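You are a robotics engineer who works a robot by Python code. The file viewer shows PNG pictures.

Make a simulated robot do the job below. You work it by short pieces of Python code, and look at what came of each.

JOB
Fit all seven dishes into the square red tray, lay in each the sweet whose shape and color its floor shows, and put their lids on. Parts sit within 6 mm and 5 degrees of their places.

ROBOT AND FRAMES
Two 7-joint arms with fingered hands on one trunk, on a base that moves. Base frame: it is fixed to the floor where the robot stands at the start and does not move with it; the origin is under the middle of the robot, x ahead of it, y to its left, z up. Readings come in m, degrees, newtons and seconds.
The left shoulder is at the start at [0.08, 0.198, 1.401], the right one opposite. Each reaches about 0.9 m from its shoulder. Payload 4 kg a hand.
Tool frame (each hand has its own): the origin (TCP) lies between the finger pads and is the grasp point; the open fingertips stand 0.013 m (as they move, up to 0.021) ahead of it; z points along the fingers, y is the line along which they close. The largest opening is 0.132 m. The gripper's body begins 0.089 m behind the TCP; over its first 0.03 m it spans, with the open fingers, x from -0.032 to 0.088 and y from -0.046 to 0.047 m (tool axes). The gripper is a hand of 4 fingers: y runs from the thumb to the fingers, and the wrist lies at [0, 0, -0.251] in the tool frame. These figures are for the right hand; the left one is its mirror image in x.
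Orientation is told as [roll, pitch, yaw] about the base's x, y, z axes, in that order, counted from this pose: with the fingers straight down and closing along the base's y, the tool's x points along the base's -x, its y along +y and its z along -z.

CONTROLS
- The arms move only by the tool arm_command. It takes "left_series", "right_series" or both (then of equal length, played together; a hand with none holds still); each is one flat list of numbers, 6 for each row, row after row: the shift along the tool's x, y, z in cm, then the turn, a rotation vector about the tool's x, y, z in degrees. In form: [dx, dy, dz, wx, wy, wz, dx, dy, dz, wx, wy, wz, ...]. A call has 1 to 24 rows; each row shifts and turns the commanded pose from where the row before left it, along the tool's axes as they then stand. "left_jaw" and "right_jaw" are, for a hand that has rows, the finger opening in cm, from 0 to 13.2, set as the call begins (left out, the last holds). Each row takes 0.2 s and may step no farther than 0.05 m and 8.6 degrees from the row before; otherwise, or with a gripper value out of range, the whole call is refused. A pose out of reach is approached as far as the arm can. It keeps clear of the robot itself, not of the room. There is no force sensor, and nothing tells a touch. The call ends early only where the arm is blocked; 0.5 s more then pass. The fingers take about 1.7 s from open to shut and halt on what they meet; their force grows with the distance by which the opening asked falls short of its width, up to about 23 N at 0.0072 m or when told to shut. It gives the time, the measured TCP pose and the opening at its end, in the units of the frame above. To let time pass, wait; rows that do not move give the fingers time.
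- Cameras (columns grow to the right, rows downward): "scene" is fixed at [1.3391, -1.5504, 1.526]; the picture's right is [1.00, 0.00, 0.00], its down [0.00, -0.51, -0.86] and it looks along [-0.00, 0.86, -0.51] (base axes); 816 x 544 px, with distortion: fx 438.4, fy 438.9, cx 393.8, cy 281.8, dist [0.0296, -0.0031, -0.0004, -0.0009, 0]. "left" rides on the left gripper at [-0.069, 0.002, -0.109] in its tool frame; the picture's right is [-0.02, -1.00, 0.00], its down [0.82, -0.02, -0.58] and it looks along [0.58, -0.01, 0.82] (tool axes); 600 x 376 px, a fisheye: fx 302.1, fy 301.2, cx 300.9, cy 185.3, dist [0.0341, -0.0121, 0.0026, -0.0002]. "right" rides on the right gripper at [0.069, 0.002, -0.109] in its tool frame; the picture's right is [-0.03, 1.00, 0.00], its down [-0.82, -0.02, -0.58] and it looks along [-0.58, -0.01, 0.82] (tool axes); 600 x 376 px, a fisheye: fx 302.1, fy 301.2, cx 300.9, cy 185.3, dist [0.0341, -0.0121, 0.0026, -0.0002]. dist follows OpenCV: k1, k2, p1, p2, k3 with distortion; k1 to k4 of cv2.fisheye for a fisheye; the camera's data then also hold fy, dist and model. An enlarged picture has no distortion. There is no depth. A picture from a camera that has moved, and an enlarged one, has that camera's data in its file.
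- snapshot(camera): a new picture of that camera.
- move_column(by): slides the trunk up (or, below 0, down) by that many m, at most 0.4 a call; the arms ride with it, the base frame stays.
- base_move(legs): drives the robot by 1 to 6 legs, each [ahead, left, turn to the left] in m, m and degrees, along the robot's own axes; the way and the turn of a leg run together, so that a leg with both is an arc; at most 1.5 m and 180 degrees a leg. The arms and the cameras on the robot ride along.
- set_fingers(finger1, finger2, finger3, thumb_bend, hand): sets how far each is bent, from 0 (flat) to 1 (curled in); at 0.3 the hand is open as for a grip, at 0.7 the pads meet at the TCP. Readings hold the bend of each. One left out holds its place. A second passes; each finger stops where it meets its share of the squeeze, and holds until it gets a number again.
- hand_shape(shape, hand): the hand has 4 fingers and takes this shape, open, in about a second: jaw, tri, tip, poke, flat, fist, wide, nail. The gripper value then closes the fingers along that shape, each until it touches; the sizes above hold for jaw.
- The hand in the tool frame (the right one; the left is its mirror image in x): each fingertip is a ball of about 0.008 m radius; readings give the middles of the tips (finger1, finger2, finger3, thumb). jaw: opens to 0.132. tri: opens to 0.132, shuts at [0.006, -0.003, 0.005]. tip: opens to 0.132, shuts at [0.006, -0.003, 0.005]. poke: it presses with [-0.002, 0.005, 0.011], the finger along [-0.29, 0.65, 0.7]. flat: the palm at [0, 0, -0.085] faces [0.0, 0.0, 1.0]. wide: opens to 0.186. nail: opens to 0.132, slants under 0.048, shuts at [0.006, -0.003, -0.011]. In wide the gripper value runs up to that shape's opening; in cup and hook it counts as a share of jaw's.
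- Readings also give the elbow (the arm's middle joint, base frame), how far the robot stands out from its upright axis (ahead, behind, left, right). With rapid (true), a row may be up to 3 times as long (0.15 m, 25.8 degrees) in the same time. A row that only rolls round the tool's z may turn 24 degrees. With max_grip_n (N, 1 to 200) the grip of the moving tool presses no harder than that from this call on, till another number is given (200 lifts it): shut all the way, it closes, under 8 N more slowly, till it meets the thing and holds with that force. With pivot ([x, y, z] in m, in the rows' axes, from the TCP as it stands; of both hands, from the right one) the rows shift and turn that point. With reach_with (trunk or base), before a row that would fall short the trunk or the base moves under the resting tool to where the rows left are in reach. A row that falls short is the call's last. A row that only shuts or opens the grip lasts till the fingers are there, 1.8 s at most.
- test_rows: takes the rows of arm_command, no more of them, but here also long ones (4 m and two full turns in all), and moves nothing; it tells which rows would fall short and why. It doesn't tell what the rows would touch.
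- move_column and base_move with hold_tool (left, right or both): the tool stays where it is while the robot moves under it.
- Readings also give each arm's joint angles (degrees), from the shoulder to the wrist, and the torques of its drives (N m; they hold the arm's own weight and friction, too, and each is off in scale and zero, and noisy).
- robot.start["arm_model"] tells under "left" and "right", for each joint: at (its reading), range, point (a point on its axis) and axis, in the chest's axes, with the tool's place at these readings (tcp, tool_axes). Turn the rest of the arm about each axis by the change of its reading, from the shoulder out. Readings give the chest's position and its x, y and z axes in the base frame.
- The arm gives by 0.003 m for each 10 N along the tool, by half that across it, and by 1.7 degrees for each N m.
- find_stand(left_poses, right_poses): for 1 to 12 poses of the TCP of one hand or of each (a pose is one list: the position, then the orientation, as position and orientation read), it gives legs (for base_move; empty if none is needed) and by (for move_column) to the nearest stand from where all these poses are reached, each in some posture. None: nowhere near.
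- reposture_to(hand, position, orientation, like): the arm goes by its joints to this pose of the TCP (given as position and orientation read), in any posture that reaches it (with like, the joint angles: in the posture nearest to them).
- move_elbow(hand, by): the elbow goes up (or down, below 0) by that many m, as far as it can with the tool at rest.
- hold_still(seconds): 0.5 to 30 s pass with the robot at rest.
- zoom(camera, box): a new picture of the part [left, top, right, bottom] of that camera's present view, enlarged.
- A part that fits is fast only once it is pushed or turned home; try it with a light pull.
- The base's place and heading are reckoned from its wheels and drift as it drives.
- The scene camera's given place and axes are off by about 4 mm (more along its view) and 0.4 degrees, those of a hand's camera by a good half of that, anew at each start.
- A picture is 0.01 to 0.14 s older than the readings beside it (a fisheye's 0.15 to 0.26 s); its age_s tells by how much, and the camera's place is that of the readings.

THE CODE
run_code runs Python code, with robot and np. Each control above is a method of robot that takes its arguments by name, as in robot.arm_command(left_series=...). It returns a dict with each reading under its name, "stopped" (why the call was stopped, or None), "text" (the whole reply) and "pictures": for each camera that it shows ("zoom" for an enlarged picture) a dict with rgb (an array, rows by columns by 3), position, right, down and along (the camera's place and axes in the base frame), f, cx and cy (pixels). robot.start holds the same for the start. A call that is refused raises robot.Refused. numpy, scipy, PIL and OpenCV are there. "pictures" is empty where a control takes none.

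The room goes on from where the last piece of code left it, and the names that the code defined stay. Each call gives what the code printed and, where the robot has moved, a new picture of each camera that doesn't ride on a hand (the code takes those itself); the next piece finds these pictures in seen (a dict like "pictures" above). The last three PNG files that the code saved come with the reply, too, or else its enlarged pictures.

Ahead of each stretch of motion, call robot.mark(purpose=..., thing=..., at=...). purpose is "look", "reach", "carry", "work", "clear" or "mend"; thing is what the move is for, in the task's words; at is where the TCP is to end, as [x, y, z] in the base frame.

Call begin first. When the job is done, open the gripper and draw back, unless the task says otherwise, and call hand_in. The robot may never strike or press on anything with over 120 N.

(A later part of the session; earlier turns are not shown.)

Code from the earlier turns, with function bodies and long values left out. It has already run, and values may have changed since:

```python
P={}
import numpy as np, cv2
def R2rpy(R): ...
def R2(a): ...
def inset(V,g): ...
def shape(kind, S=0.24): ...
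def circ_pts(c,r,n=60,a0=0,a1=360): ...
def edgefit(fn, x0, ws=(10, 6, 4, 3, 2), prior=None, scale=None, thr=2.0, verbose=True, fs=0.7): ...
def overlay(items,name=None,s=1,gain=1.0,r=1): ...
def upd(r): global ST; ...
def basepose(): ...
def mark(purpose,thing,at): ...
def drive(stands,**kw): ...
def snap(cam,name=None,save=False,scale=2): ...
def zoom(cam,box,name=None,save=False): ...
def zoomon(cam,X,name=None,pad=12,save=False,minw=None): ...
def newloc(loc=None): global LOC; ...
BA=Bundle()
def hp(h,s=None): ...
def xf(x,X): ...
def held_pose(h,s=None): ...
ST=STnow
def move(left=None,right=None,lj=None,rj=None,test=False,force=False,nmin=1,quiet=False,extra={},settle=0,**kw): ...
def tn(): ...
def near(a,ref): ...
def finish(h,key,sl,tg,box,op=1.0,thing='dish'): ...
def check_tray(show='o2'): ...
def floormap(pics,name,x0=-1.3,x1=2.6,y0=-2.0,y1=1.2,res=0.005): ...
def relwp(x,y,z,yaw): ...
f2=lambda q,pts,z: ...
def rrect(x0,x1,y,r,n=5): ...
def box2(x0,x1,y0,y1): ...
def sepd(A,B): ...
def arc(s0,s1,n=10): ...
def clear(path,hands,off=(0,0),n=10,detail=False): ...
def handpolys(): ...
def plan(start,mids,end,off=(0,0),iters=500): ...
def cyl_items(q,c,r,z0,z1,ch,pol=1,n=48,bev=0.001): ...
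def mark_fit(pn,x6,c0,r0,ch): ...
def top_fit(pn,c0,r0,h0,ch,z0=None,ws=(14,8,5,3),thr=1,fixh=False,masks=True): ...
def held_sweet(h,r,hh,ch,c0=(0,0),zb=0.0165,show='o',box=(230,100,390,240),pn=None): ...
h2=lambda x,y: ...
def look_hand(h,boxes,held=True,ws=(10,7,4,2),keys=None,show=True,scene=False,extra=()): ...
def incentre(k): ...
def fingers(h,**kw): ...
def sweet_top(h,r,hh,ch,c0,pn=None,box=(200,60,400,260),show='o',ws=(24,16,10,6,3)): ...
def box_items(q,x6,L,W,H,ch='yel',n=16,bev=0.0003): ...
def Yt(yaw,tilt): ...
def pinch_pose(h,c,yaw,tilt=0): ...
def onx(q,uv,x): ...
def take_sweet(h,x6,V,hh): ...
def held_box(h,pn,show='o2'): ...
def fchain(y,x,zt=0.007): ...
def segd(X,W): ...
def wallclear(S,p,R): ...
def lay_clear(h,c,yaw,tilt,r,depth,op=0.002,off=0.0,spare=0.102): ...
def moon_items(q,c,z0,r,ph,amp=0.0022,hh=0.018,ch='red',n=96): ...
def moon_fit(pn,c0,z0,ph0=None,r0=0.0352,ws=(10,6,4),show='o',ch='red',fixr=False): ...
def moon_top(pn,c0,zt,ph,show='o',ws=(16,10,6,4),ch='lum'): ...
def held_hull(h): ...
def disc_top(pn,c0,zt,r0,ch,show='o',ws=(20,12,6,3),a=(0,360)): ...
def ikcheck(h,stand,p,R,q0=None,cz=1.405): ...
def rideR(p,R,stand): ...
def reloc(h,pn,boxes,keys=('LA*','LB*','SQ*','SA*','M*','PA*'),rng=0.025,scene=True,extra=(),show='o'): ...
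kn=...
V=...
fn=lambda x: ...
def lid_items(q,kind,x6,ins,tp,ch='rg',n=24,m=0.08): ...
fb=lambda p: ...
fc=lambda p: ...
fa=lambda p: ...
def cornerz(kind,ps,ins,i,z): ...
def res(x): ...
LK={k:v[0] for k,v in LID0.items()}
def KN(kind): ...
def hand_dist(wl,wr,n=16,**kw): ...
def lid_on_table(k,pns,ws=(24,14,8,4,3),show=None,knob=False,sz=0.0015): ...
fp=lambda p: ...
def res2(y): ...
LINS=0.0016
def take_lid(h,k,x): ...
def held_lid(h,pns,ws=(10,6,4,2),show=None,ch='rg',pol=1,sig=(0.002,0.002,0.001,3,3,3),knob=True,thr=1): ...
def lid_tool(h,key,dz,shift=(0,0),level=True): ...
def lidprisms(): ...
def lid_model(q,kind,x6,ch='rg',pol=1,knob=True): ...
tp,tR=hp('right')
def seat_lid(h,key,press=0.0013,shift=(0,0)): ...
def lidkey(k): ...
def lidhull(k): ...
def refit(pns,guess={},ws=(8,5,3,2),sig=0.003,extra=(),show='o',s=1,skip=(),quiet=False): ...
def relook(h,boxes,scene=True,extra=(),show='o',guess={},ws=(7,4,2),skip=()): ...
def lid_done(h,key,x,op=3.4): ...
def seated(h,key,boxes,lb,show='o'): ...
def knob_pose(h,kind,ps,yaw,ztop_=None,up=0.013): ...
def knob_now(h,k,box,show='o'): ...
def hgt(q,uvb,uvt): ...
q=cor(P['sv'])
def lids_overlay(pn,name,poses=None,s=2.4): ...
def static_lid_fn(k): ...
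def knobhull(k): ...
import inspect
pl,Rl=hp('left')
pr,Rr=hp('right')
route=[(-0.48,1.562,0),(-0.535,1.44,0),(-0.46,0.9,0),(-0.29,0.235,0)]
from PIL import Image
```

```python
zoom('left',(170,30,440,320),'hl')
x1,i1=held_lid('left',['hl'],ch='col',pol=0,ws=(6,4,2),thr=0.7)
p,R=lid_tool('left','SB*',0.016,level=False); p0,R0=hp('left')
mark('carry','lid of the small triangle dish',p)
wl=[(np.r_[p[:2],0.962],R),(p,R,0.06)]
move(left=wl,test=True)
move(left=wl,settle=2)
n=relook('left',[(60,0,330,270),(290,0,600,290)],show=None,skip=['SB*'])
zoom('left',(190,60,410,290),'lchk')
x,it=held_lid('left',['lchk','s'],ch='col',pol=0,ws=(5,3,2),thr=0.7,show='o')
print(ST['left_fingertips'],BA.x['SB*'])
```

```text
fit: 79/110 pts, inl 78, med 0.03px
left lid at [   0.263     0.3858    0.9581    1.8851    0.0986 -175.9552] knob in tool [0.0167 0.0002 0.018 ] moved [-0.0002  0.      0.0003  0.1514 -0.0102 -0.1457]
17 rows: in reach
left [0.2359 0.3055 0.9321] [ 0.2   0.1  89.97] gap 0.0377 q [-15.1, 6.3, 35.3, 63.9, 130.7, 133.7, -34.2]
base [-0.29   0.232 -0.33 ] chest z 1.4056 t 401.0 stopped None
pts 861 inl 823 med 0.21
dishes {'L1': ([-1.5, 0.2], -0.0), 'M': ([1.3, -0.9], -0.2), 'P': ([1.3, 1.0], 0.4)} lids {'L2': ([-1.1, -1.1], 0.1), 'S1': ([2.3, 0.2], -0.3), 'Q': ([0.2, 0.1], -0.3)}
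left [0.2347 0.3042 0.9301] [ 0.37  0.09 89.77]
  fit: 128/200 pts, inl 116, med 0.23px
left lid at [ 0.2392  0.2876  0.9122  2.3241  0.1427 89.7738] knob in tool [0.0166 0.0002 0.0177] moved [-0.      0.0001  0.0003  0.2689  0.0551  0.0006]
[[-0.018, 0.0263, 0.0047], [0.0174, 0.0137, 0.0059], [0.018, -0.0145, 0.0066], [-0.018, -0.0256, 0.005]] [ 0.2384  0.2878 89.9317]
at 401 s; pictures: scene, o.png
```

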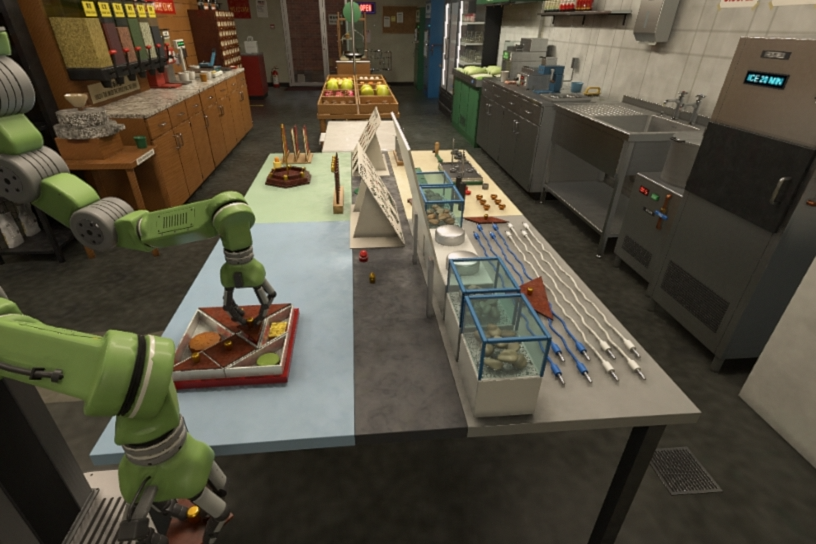

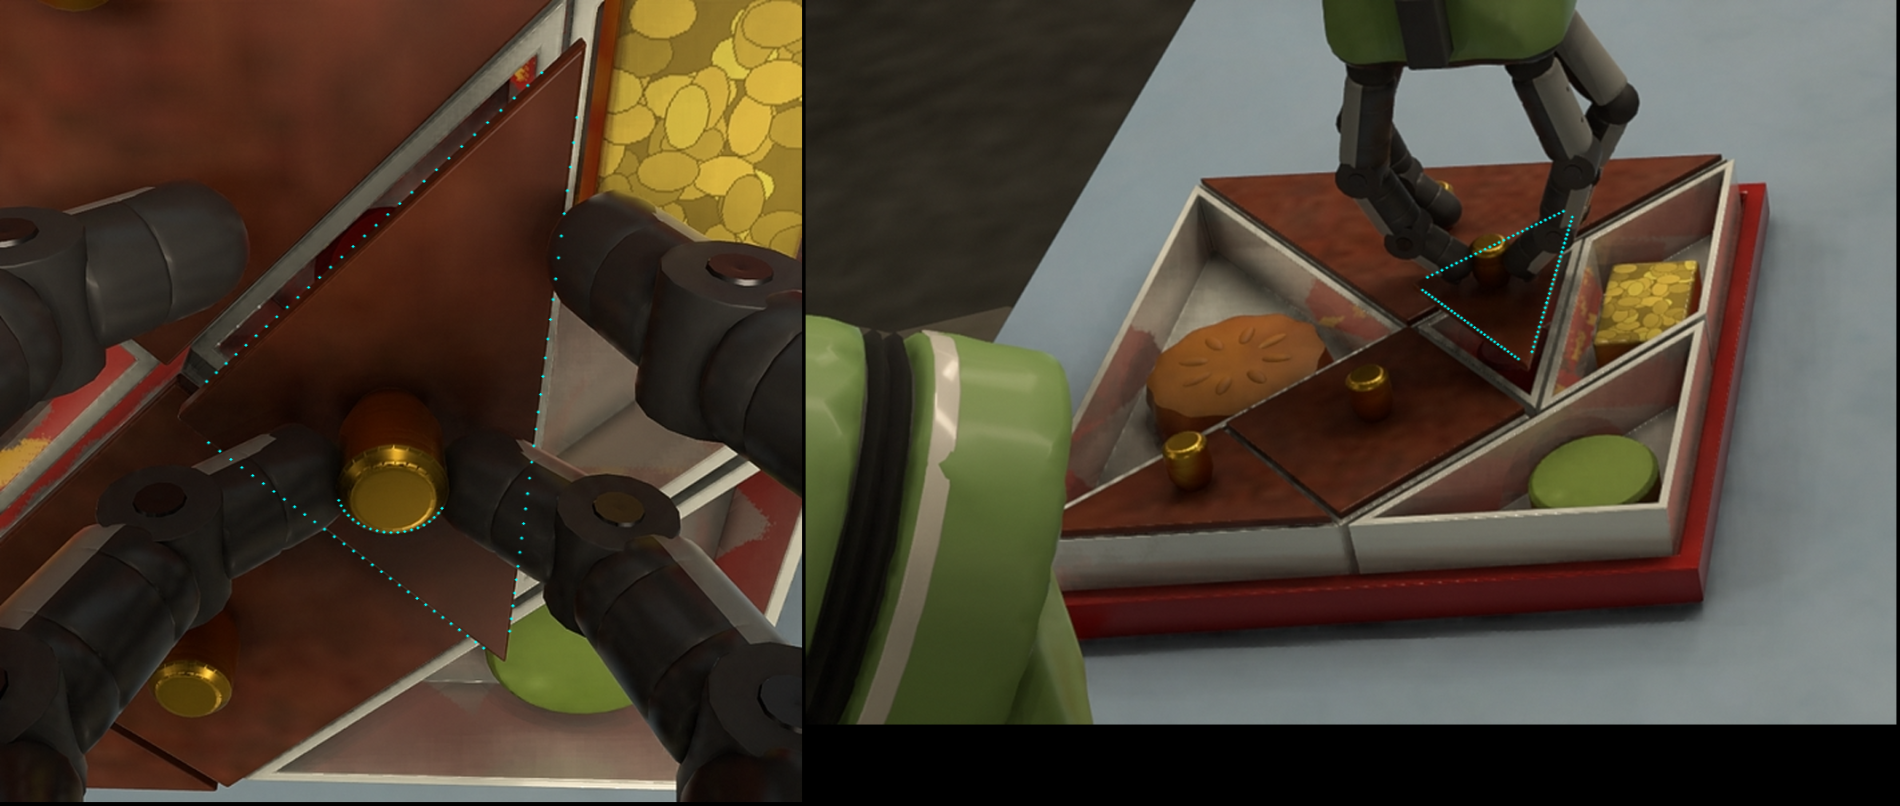

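```python
print([k for k in P if k.startswith('left39') or k.startswith('left40') or k.startswith('s39')])
import types
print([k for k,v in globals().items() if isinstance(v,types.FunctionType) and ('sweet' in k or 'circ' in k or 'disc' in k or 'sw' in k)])
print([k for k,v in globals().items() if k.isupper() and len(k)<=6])
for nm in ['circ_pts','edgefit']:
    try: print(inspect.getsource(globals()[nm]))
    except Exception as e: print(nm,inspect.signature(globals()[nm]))
```

```text
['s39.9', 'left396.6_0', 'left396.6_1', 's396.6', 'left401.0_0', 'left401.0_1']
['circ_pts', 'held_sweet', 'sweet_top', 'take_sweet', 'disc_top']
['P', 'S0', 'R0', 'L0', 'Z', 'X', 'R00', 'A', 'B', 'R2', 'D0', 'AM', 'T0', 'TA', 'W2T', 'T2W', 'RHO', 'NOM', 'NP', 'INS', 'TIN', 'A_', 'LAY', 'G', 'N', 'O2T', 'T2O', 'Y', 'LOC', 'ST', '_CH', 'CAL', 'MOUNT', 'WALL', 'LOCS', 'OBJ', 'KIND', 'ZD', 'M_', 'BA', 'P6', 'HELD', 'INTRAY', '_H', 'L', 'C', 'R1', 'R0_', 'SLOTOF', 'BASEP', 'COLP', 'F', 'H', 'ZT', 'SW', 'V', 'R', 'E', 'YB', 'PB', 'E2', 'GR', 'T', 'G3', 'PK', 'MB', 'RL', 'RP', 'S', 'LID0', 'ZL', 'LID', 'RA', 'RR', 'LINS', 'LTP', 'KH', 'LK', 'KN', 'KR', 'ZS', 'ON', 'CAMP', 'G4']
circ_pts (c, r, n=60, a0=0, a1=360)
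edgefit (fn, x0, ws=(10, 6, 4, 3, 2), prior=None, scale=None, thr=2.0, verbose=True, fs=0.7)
at 401 s; pictures: none, as the robot has not moved
```

```python
qs=[BA.pic(P['left396.6_1']),BA.pic(P['left396.6_0']),BA.pic(P['s396.6'])]
def fn(x): return [(qs[0],*circ_pts(x[:3],x[3],60),'col',0),(qs[1],*circ_pts(x[:3],x[3],60),'col',0),(qs[2],*circ_pts(x[:3],x[3],30,30,170),'col',0)]
d=BA.x['SB*']; inc=R2(d[2])@KN('s')[:2]+d[:2] if 's' in [LK['sB']] else R2(d[2])@KN(LK['sB'])[:2]+d[:2]
print('incentre',inc)
for z0 in (0.872,0.878):
    x=edgefit(fn,[inc[0]+0.003,inc[1],z0,0.0145],scale=[1e-3]*4,ws=(14,8,4,3),thr=1); print(x.round(4),(x[:2]-inc).round(4))
overlay(fn(x),'o',s=1.0)
```

```text
incentre [0.2335 0.2878]
  fit: 128/150 pts, inl 73, med 0.88px
[0.2362 0.2879 0.8777 0.0166] [0.0026 0.0001]
  fit: 127/150 pts, inl 74, med 0.87px
[0.2362 0.2879 0.8777 0.0166] [0.0026 0.0001]
at 401 s; pictures: o.png
```

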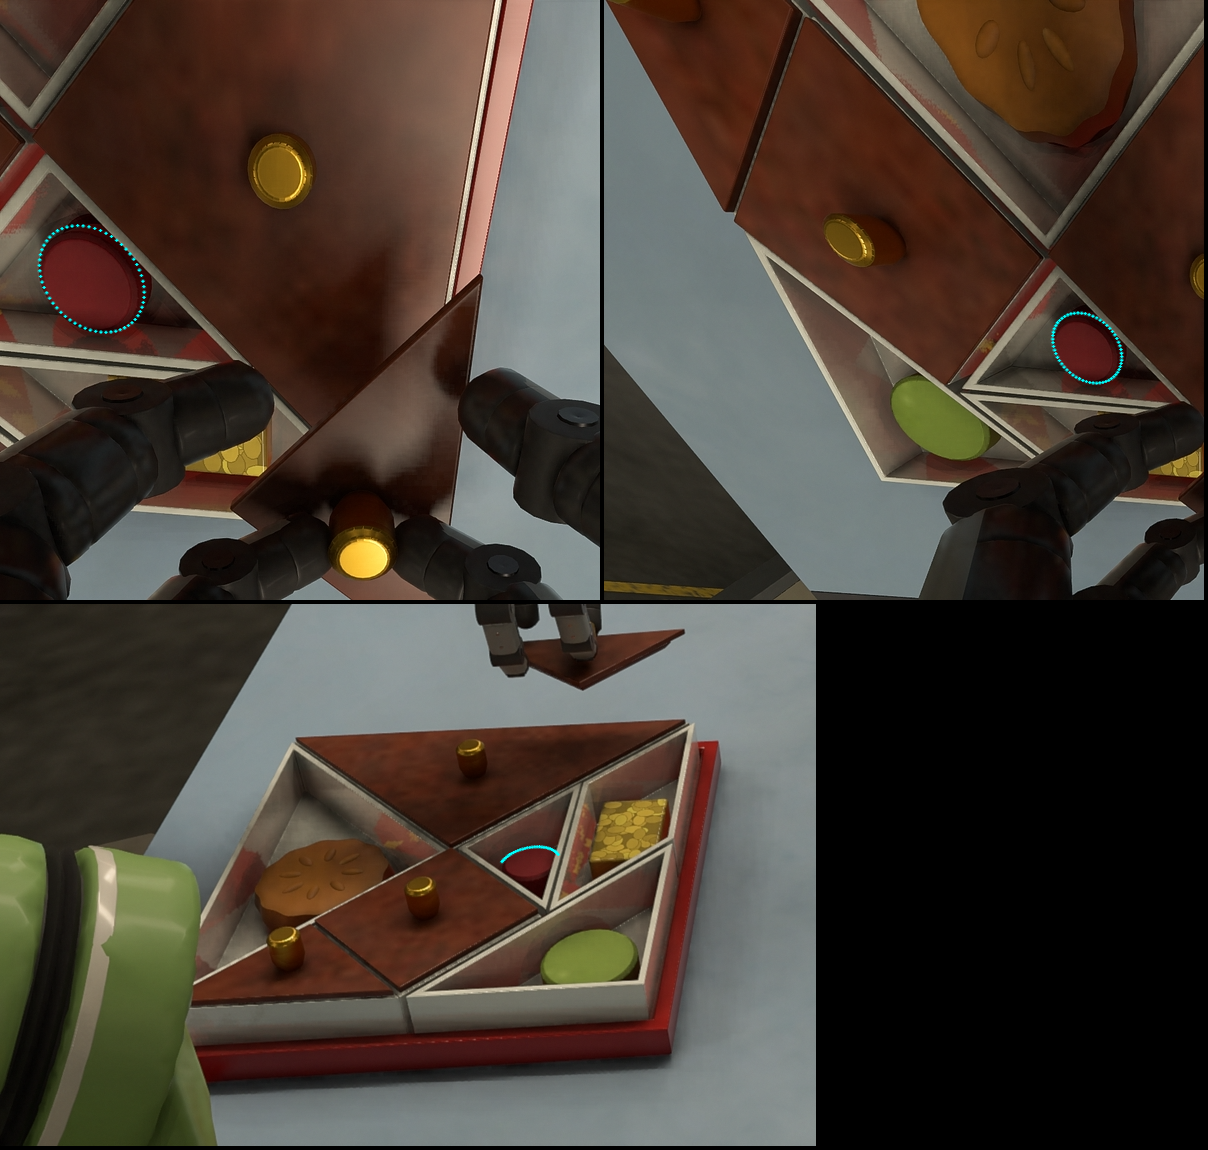

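```python
sh=(-0.0022,-0.0030)
pa,Ra=lid_tool('left','SB*',0.0); pb,Rb=lid_tool('left','SB*',0.0,sh)
print(pa,pb,R2rpy(Ra))
move(left=[(pa+[0,0,0.0102],Ra,0.025),(pa+[0,0,0.0018],Ra,0.02),(pb+[0,0,0.0008],Ra,0.008),(pb+[0,0,-0.0013],Ra,0.01)],settle=2)
n=relook('left',[(60,0,330,270),(290,0,600,290)],show=None,skip=['SB*'],ws=(5,3,2)); zoom('left',(190,60,410,290),'lchk')
x,it=held_lid('left',['lchk','s'],ch='col',pol=0,ws=(4,3,2),show='o',thr=0.7)
print(BA.x['SB*'])
```

```text
[0.2332 0.3044 0.9135] [0.231  0.3014 0.9135] [-1.9559 -0.0566 89.9283]
left [0.2324 0.3025 0.9136] [-2.4  -0.3  89.79] gap 0.0377 q [-16.2, 4.5, 32.6, 67.1, 133.7, 127.4, -29.3]
base [-0.291  0.233 -0.513] chest z 1.4056 t 403.3 stopped None
pts 751 inl 723 med 0.18
dishes {'L1': ([-1.5, 0.2], 0.0), 'M': ([1.3, -1.0], -0.2), 'P': ([1.3, 0.9], 0.4)} lids {'L2': ([-1.1, -1.1], 0.1), 'S1': ([2.5, 0.1], -0.3), 'Q': ([0.2, 0.2], -0.3)}
left [0.2314 0.3017 0.9132] [-2.28 -0.32 89.82]
  fit: 123/200 pts, inl 87, med 0.37px
left lid at [ 0.2365  0.2844  0.8945  1.1829 -0.477  89.9695] knob in tool [0.0174 0.0005 0.0185] moved [-0.0002 -0.0008 -0.0009  1.5065 -0.211   0.1507]
[ 0.2384  0.2878 89.9317]
at 403 s; pictures: scene, o.png
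```

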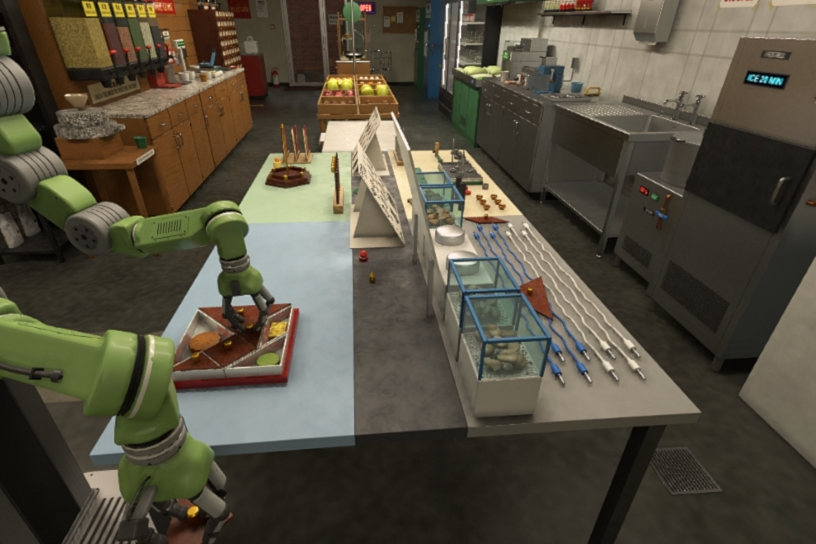

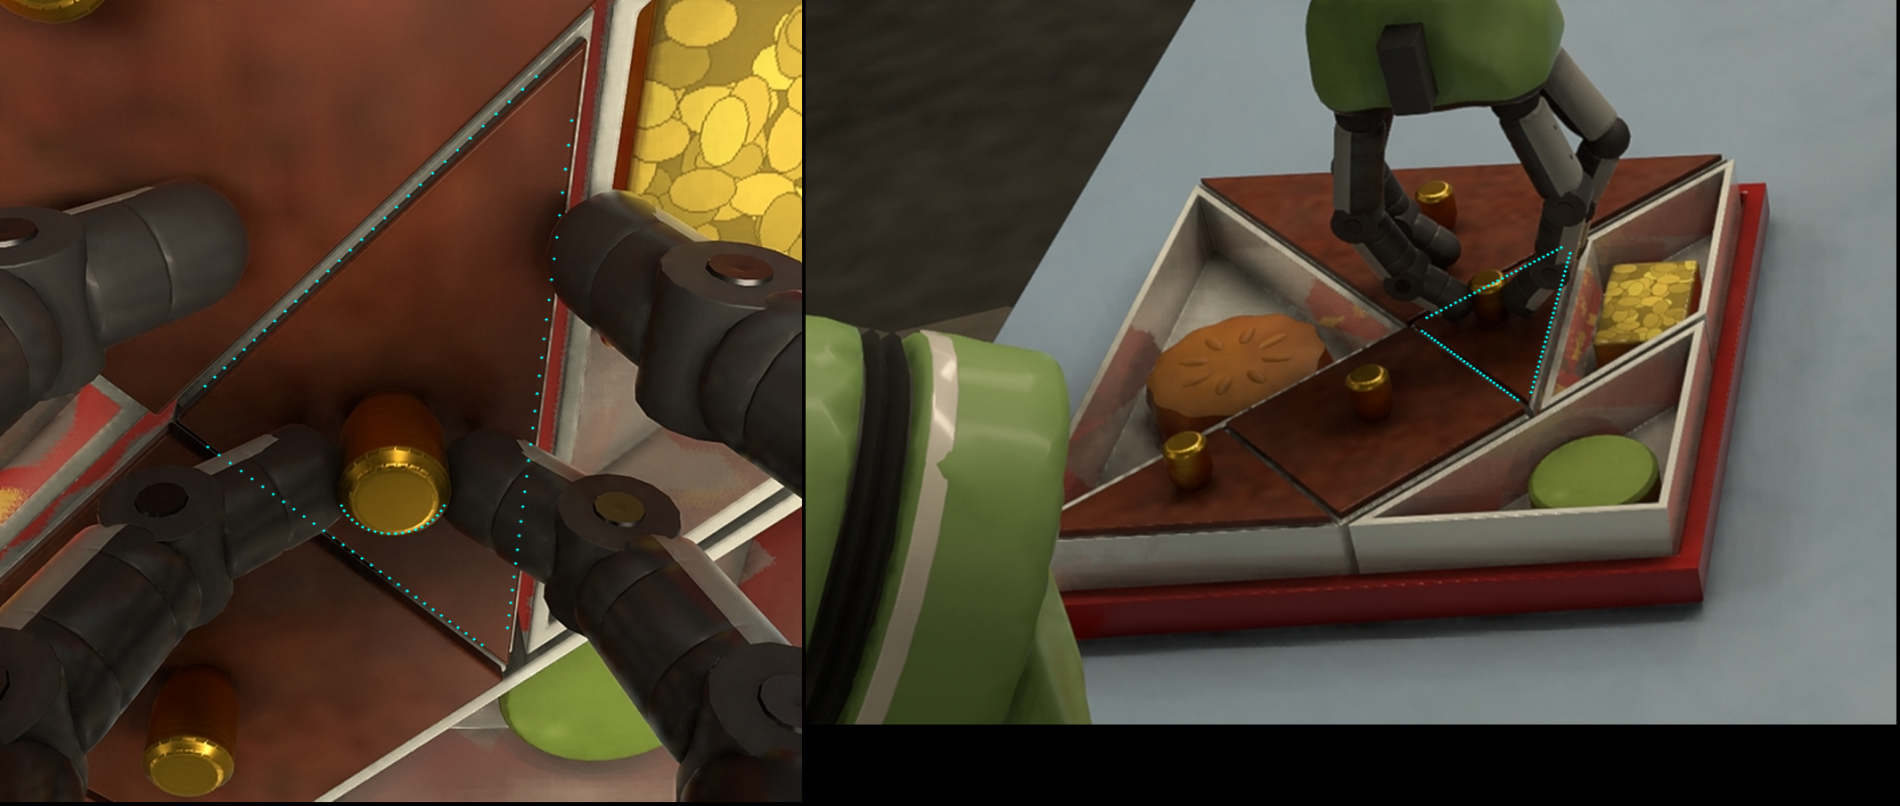

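```python
BA.x['SB*'][:2]=[0.2368,0.2860]
lid_done('left','SB*',x,4.0); upd(robot.hold_still(seconds=0.6))
print(ST['left_fingertips'])
assert ST['left_fingertips'][1][1]>0.02
zoom('right',(170,30,440,320),'hr')
x2,i2=held_lid('right',['hr'],ch='col',pol=0,ws=(6,4,2),thr=0.7,show='or')
p0,R0=hp('left'); pk,yk=relwp(0.33,0.47,1.0,76.5)
wl=[(p0+[0,0,0.045],R0,0.1),(pk,yk)]
p,R=lid_tool('right','M*',0.016,level=False); q0,Q0=hp('right')
wr=[(q0+[0,0.03,0],Q0,0.06),(np.r_[p[:2]+[0,-0.02],0.965],R),(p,R,0.06)]
hand_dist(wl,wr); move(left=wl,right=wr,test=True)
```

```text
left gap 0.0401 bend [0.58, 0.58, 0.57, 0.58] None
[[-0.0174, 0.0279, 0.0046], [0.018, 0.0279, 0.0053], [0.018, -0.0279, 0.0059], [-0.0174, -0.0269, 0.0053]]
  fit: 76/110 pts, inl 69, med 0.28px
right lid at [  0.2567  -0.2023   0.9551   1.6449   0.2255 -89.4605] knob in tool [-0.0192  0.0003  0.0202] moved [ 0.0001  0.0007 -0.0007  0.7081  0.0453  0.1206]
[0.53, 0.52, 0.51, 0.5, 0.49, 0.48, 0.48, 0.47, 0.47, 0.47, 0.47, 0.47, 0.47, 0.5, 0.53, 0.55, 0.56]
17 rows: in reach
at 406 s; pictures: scene, or.png
```

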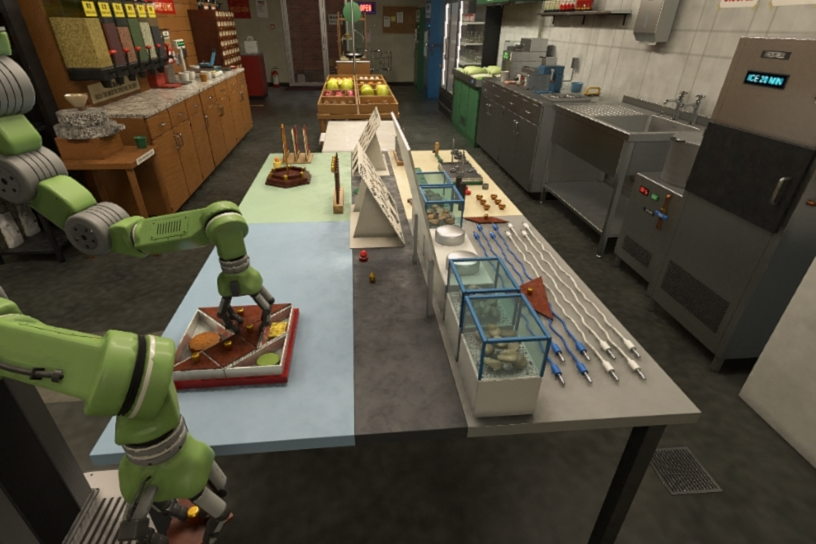

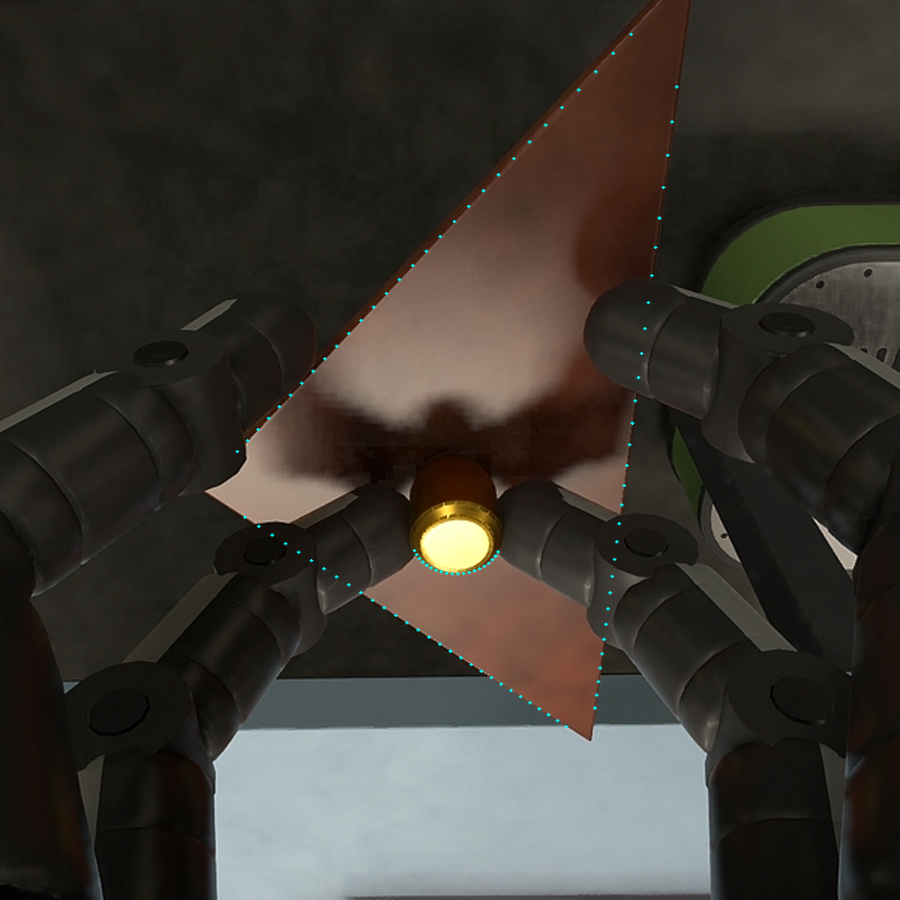

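```python
mark('carry','lid of the medium triangle dish',p)
move(left=wl,right=wr,settle=2)
RB=[(0,0,310,290),(270,0,600,300)]
n=relook('right',RB,show='o1',skip=['M*'])
zoom('right',(170,20,440,320),'lchk')
x,it=held_lid('right',['lchk','s'],ch='col',pol=0,ws=(5,3,2),thr=0.7,show='o')
print(ST['right_fingertips'],BA.x['M*'])
```

```text
left [0.0422 0.6994 0.9992] [ 0.2   0.3  76.25] gap 0.0401 q [47.4, -27.6, 76.0, 63.1, 121.5, 145.9, -119.4]
right [0.2711 0.1853 0.9322] [-0.1  -0.1  44.95] gap 0.0414 q [-17.7, 15.1, 37.0, 47.5, 137.0, 123.4, 19.7]
base [-0.29   0.232 -0.45 ] chest z 1.4062 t 410.6 stopped None
pts 497 inl 445 med 0.17
dishes {'L1': ([-1.6, -0.3], 0.1), 'P': ([1.4, 0.9], 0.4)} lids {'L2': ([-1.2, -0.9], 0.1), 'S1': ([1.7, 0.8], -0.4), 'Q': ([0.3, 0.3], -0.2), 'S2': ([0.0, -0.3], 0.0)}
right [0.272  0.1863 0.9314] [-0.12 -0.1  44.95]
  fit: 120/200 pts, inl 116, med 0.25px
right lid at [   0.2815    0.2054    0.9098    2.0794    0.7776 -134.947 ] knob in tool [-0.0202  0.      0.0213] moved [ 0.0009  0.0005 -0.0011  0.2109  0.5473  0.1604]
[[0.0177, 0.0282, 0.005], [-0.0188, 0.0141, 0.0057], [-0.0178, -0.0135, 0.0057], [0.0174, -0.0285, 0.0055]] [   0.2784    0.2043 -135.108 ]
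at 411 s; pictures: scene, o1.png, o.png
```

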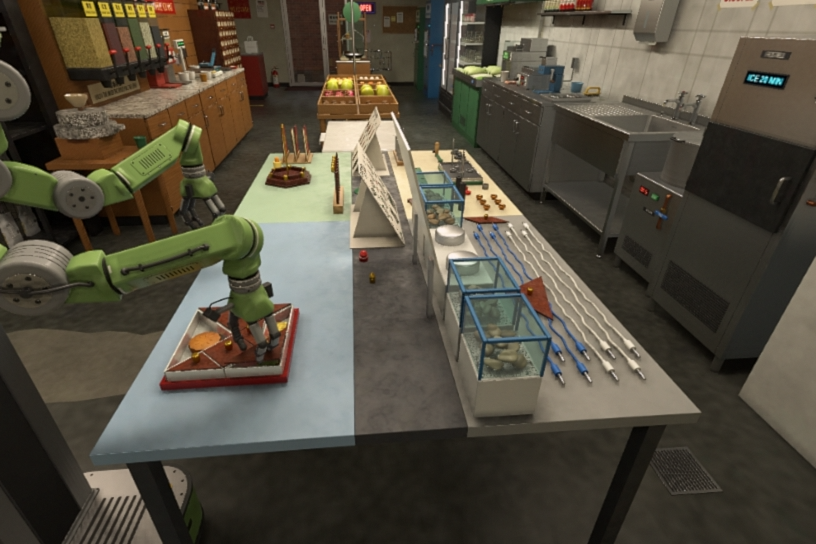

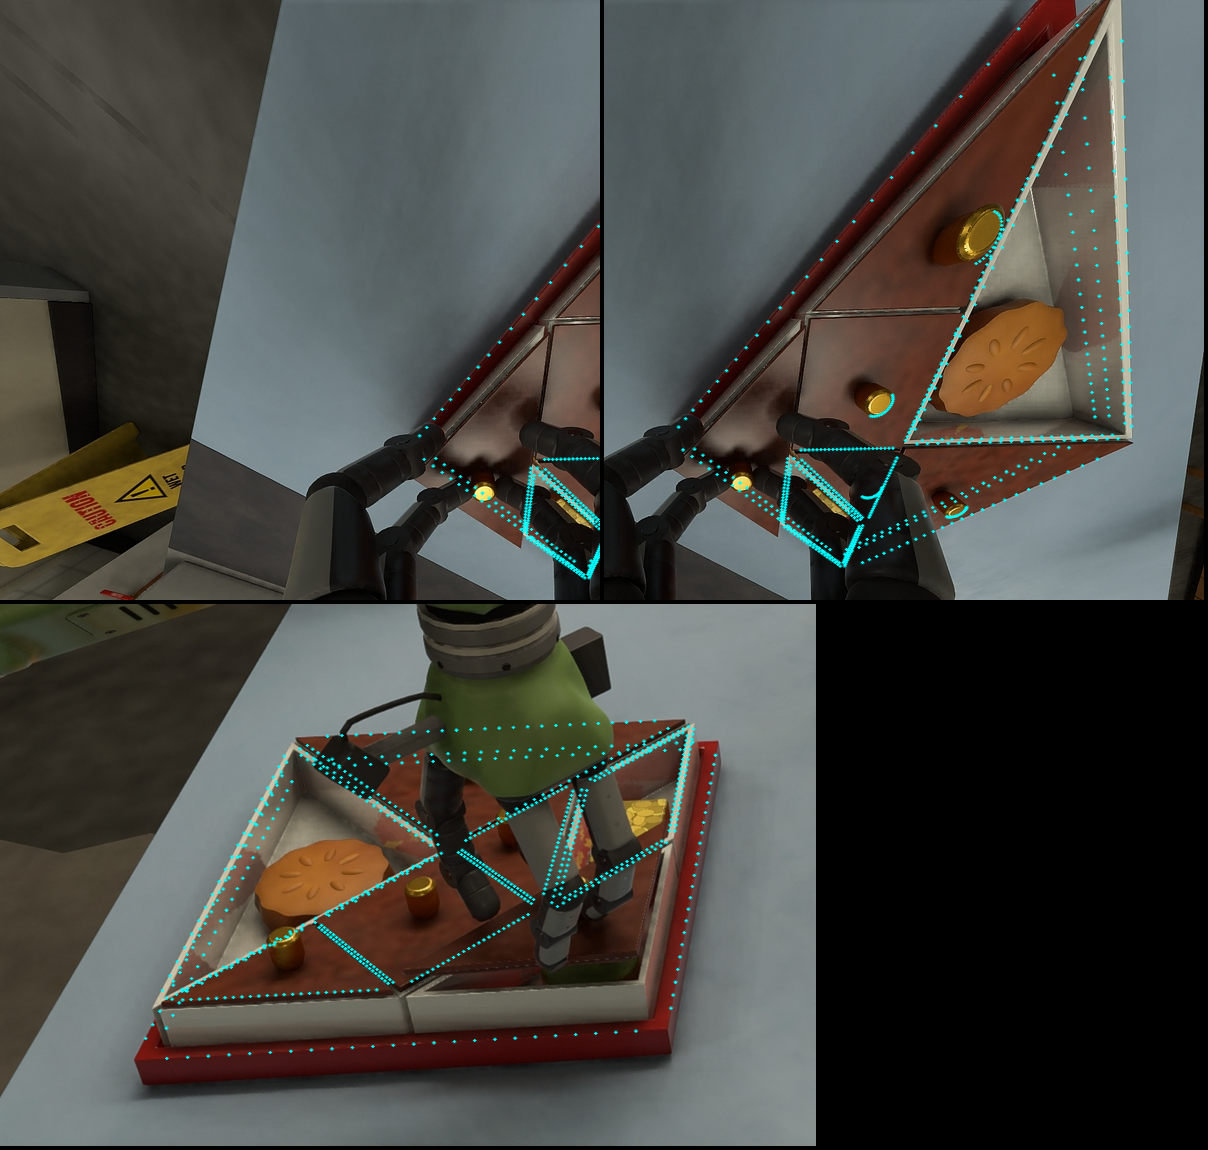

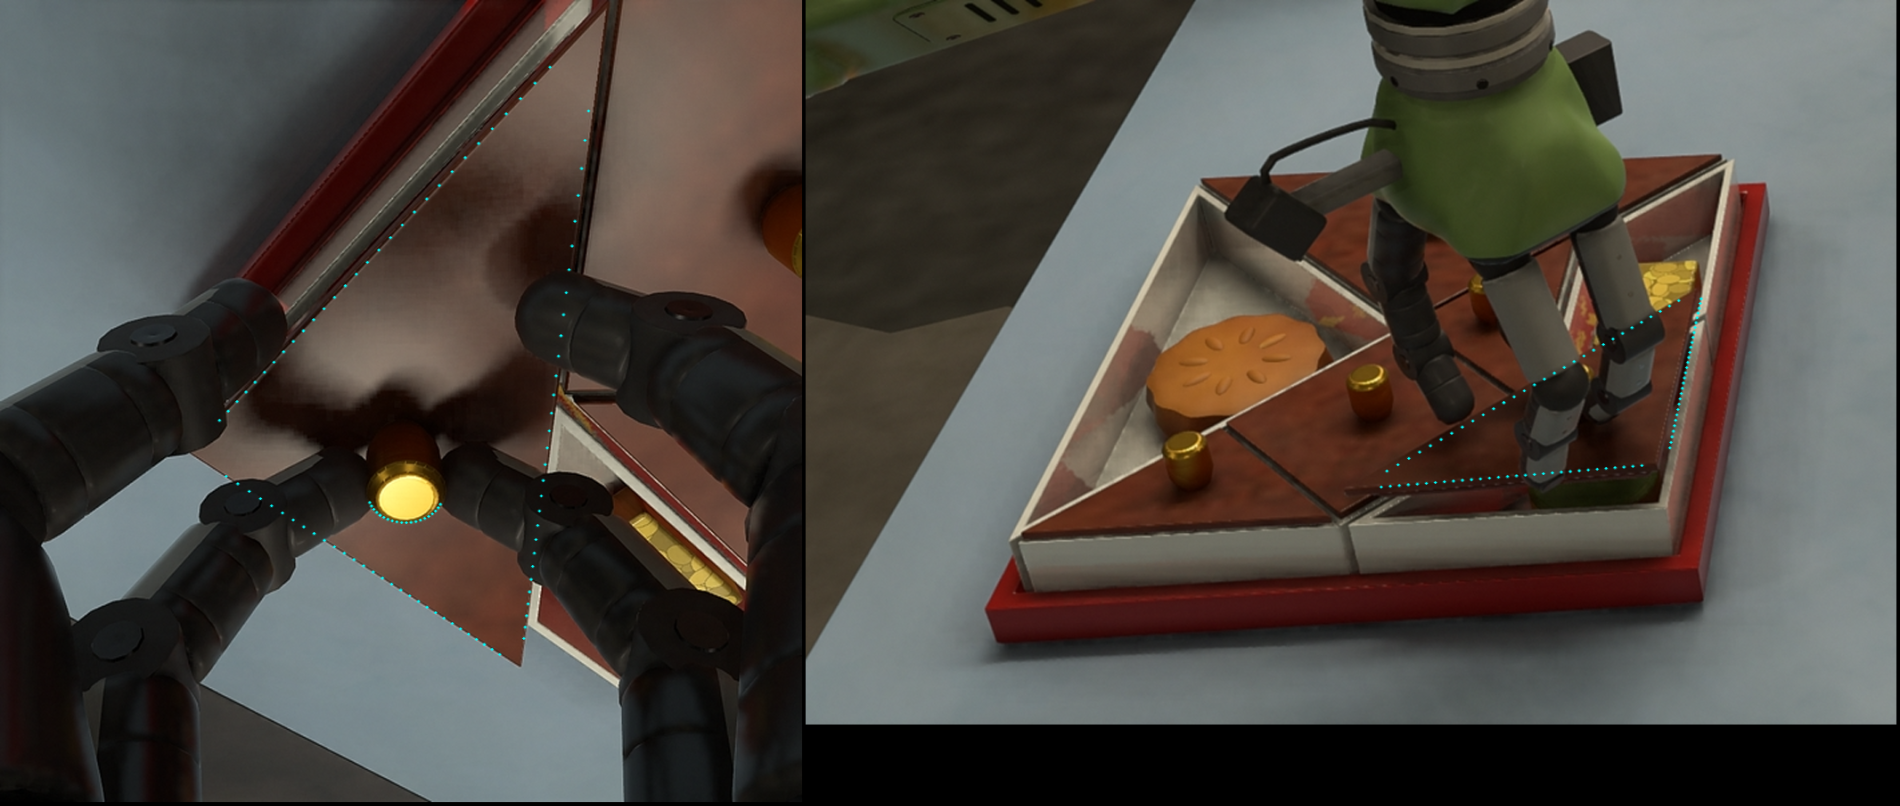

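```python
xm=held_pose('right')
V=np.array([xf(xm,np.r_[v,0]) for v in inset(shape('m'),LINS)])
zoomon('scene',np.vstack([V+[0.012,0.01,0.01],V-[0.012,0.01,0.04]]),'s2')
q=BA.pic(P['s2'])
tp,tR=hp('right')
kn=KN(LK['m'])
# hypothesis from the grasp on the table
ray=np.array([-0.0202,0,0.0213])-np.array([0.069,0.002,-0.109]); ray/=np.linalg.norm(ray)
xa=xm.copy(); xa[:3]-=tR@ray*0.0033
print(xm.round(4),xa.round(4),(tR.T@(xf(xa,kn)-tp)).round(4))
its1=lid_model(q,LK['m'],xm,'col',0,knob=False); its2=lid_model(q,LK['m'],xa,'col',0,knob=False)
overlay(its1,'o1',s=2); overlay(its2,'o2',s=2)
Image.fromarray(P['s2']['rgb']).resize((1632,1088),Image.BICUBIC).save('s2.png')
```

```text
Traceback (most recent call last):
  File "code190", line 2, in <module>
    V=np.array([xf(xm,np.r_[v,0]) for v in inset(shape('m'),LINS)])
                                                 ~~~~~^^^^^
UnboundLocalError: cannot access local variable 'V' where it is not associated with a value
at 411 s; pictures: none, as the robot has not moved
```

```python
xm=held_pose('right'); km=LK['m']
Vv=np.array([xf(xm,np.r_[v,0]) for v in inset(shape(km),LINS)])
zoomon('scene',np.vstack([Vv+[0.012,0.01,0.01],Vv-[0.012,0.01,0.04]]),'s2')
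q=BA.pic(P['s2'])
tp,tR=hp('right')
kn=KN(km)
ray=np.array([-0.0202,0,0.0213])-np.array([0.069,0.002,-0.109]); ray/=np.linalg.norm(ray)
xa=xm.copy(); xa[:3]-=tR@ray*0.0033
print(xm.round(4),xa.round(4),(tR.T@(xf(xa,kn)-tp)).round(4))
its1=lid_model(q,km,xm,'col',0,knob=False); its2=lid_model(q,km,xa,'col',0,knob=False)
overlay(its1,'o1',s=2); overlay(its2,'o2',s=2)
Image.fromarray(P['s2']['rgb']).resize((1632,1088),Image.BICUBIC).save('s2.png')
```

```text
[   0.2815    0.2054    0.9098    2.0794    0.7776 -134.947 ] [   0.2801    0.2041    0.9125    2.0794    0.7776 -134.947 ] [-0.0183  0.0001  0.0186]
at 411 s; pictures: o1.png, o2.png, s2.png
```

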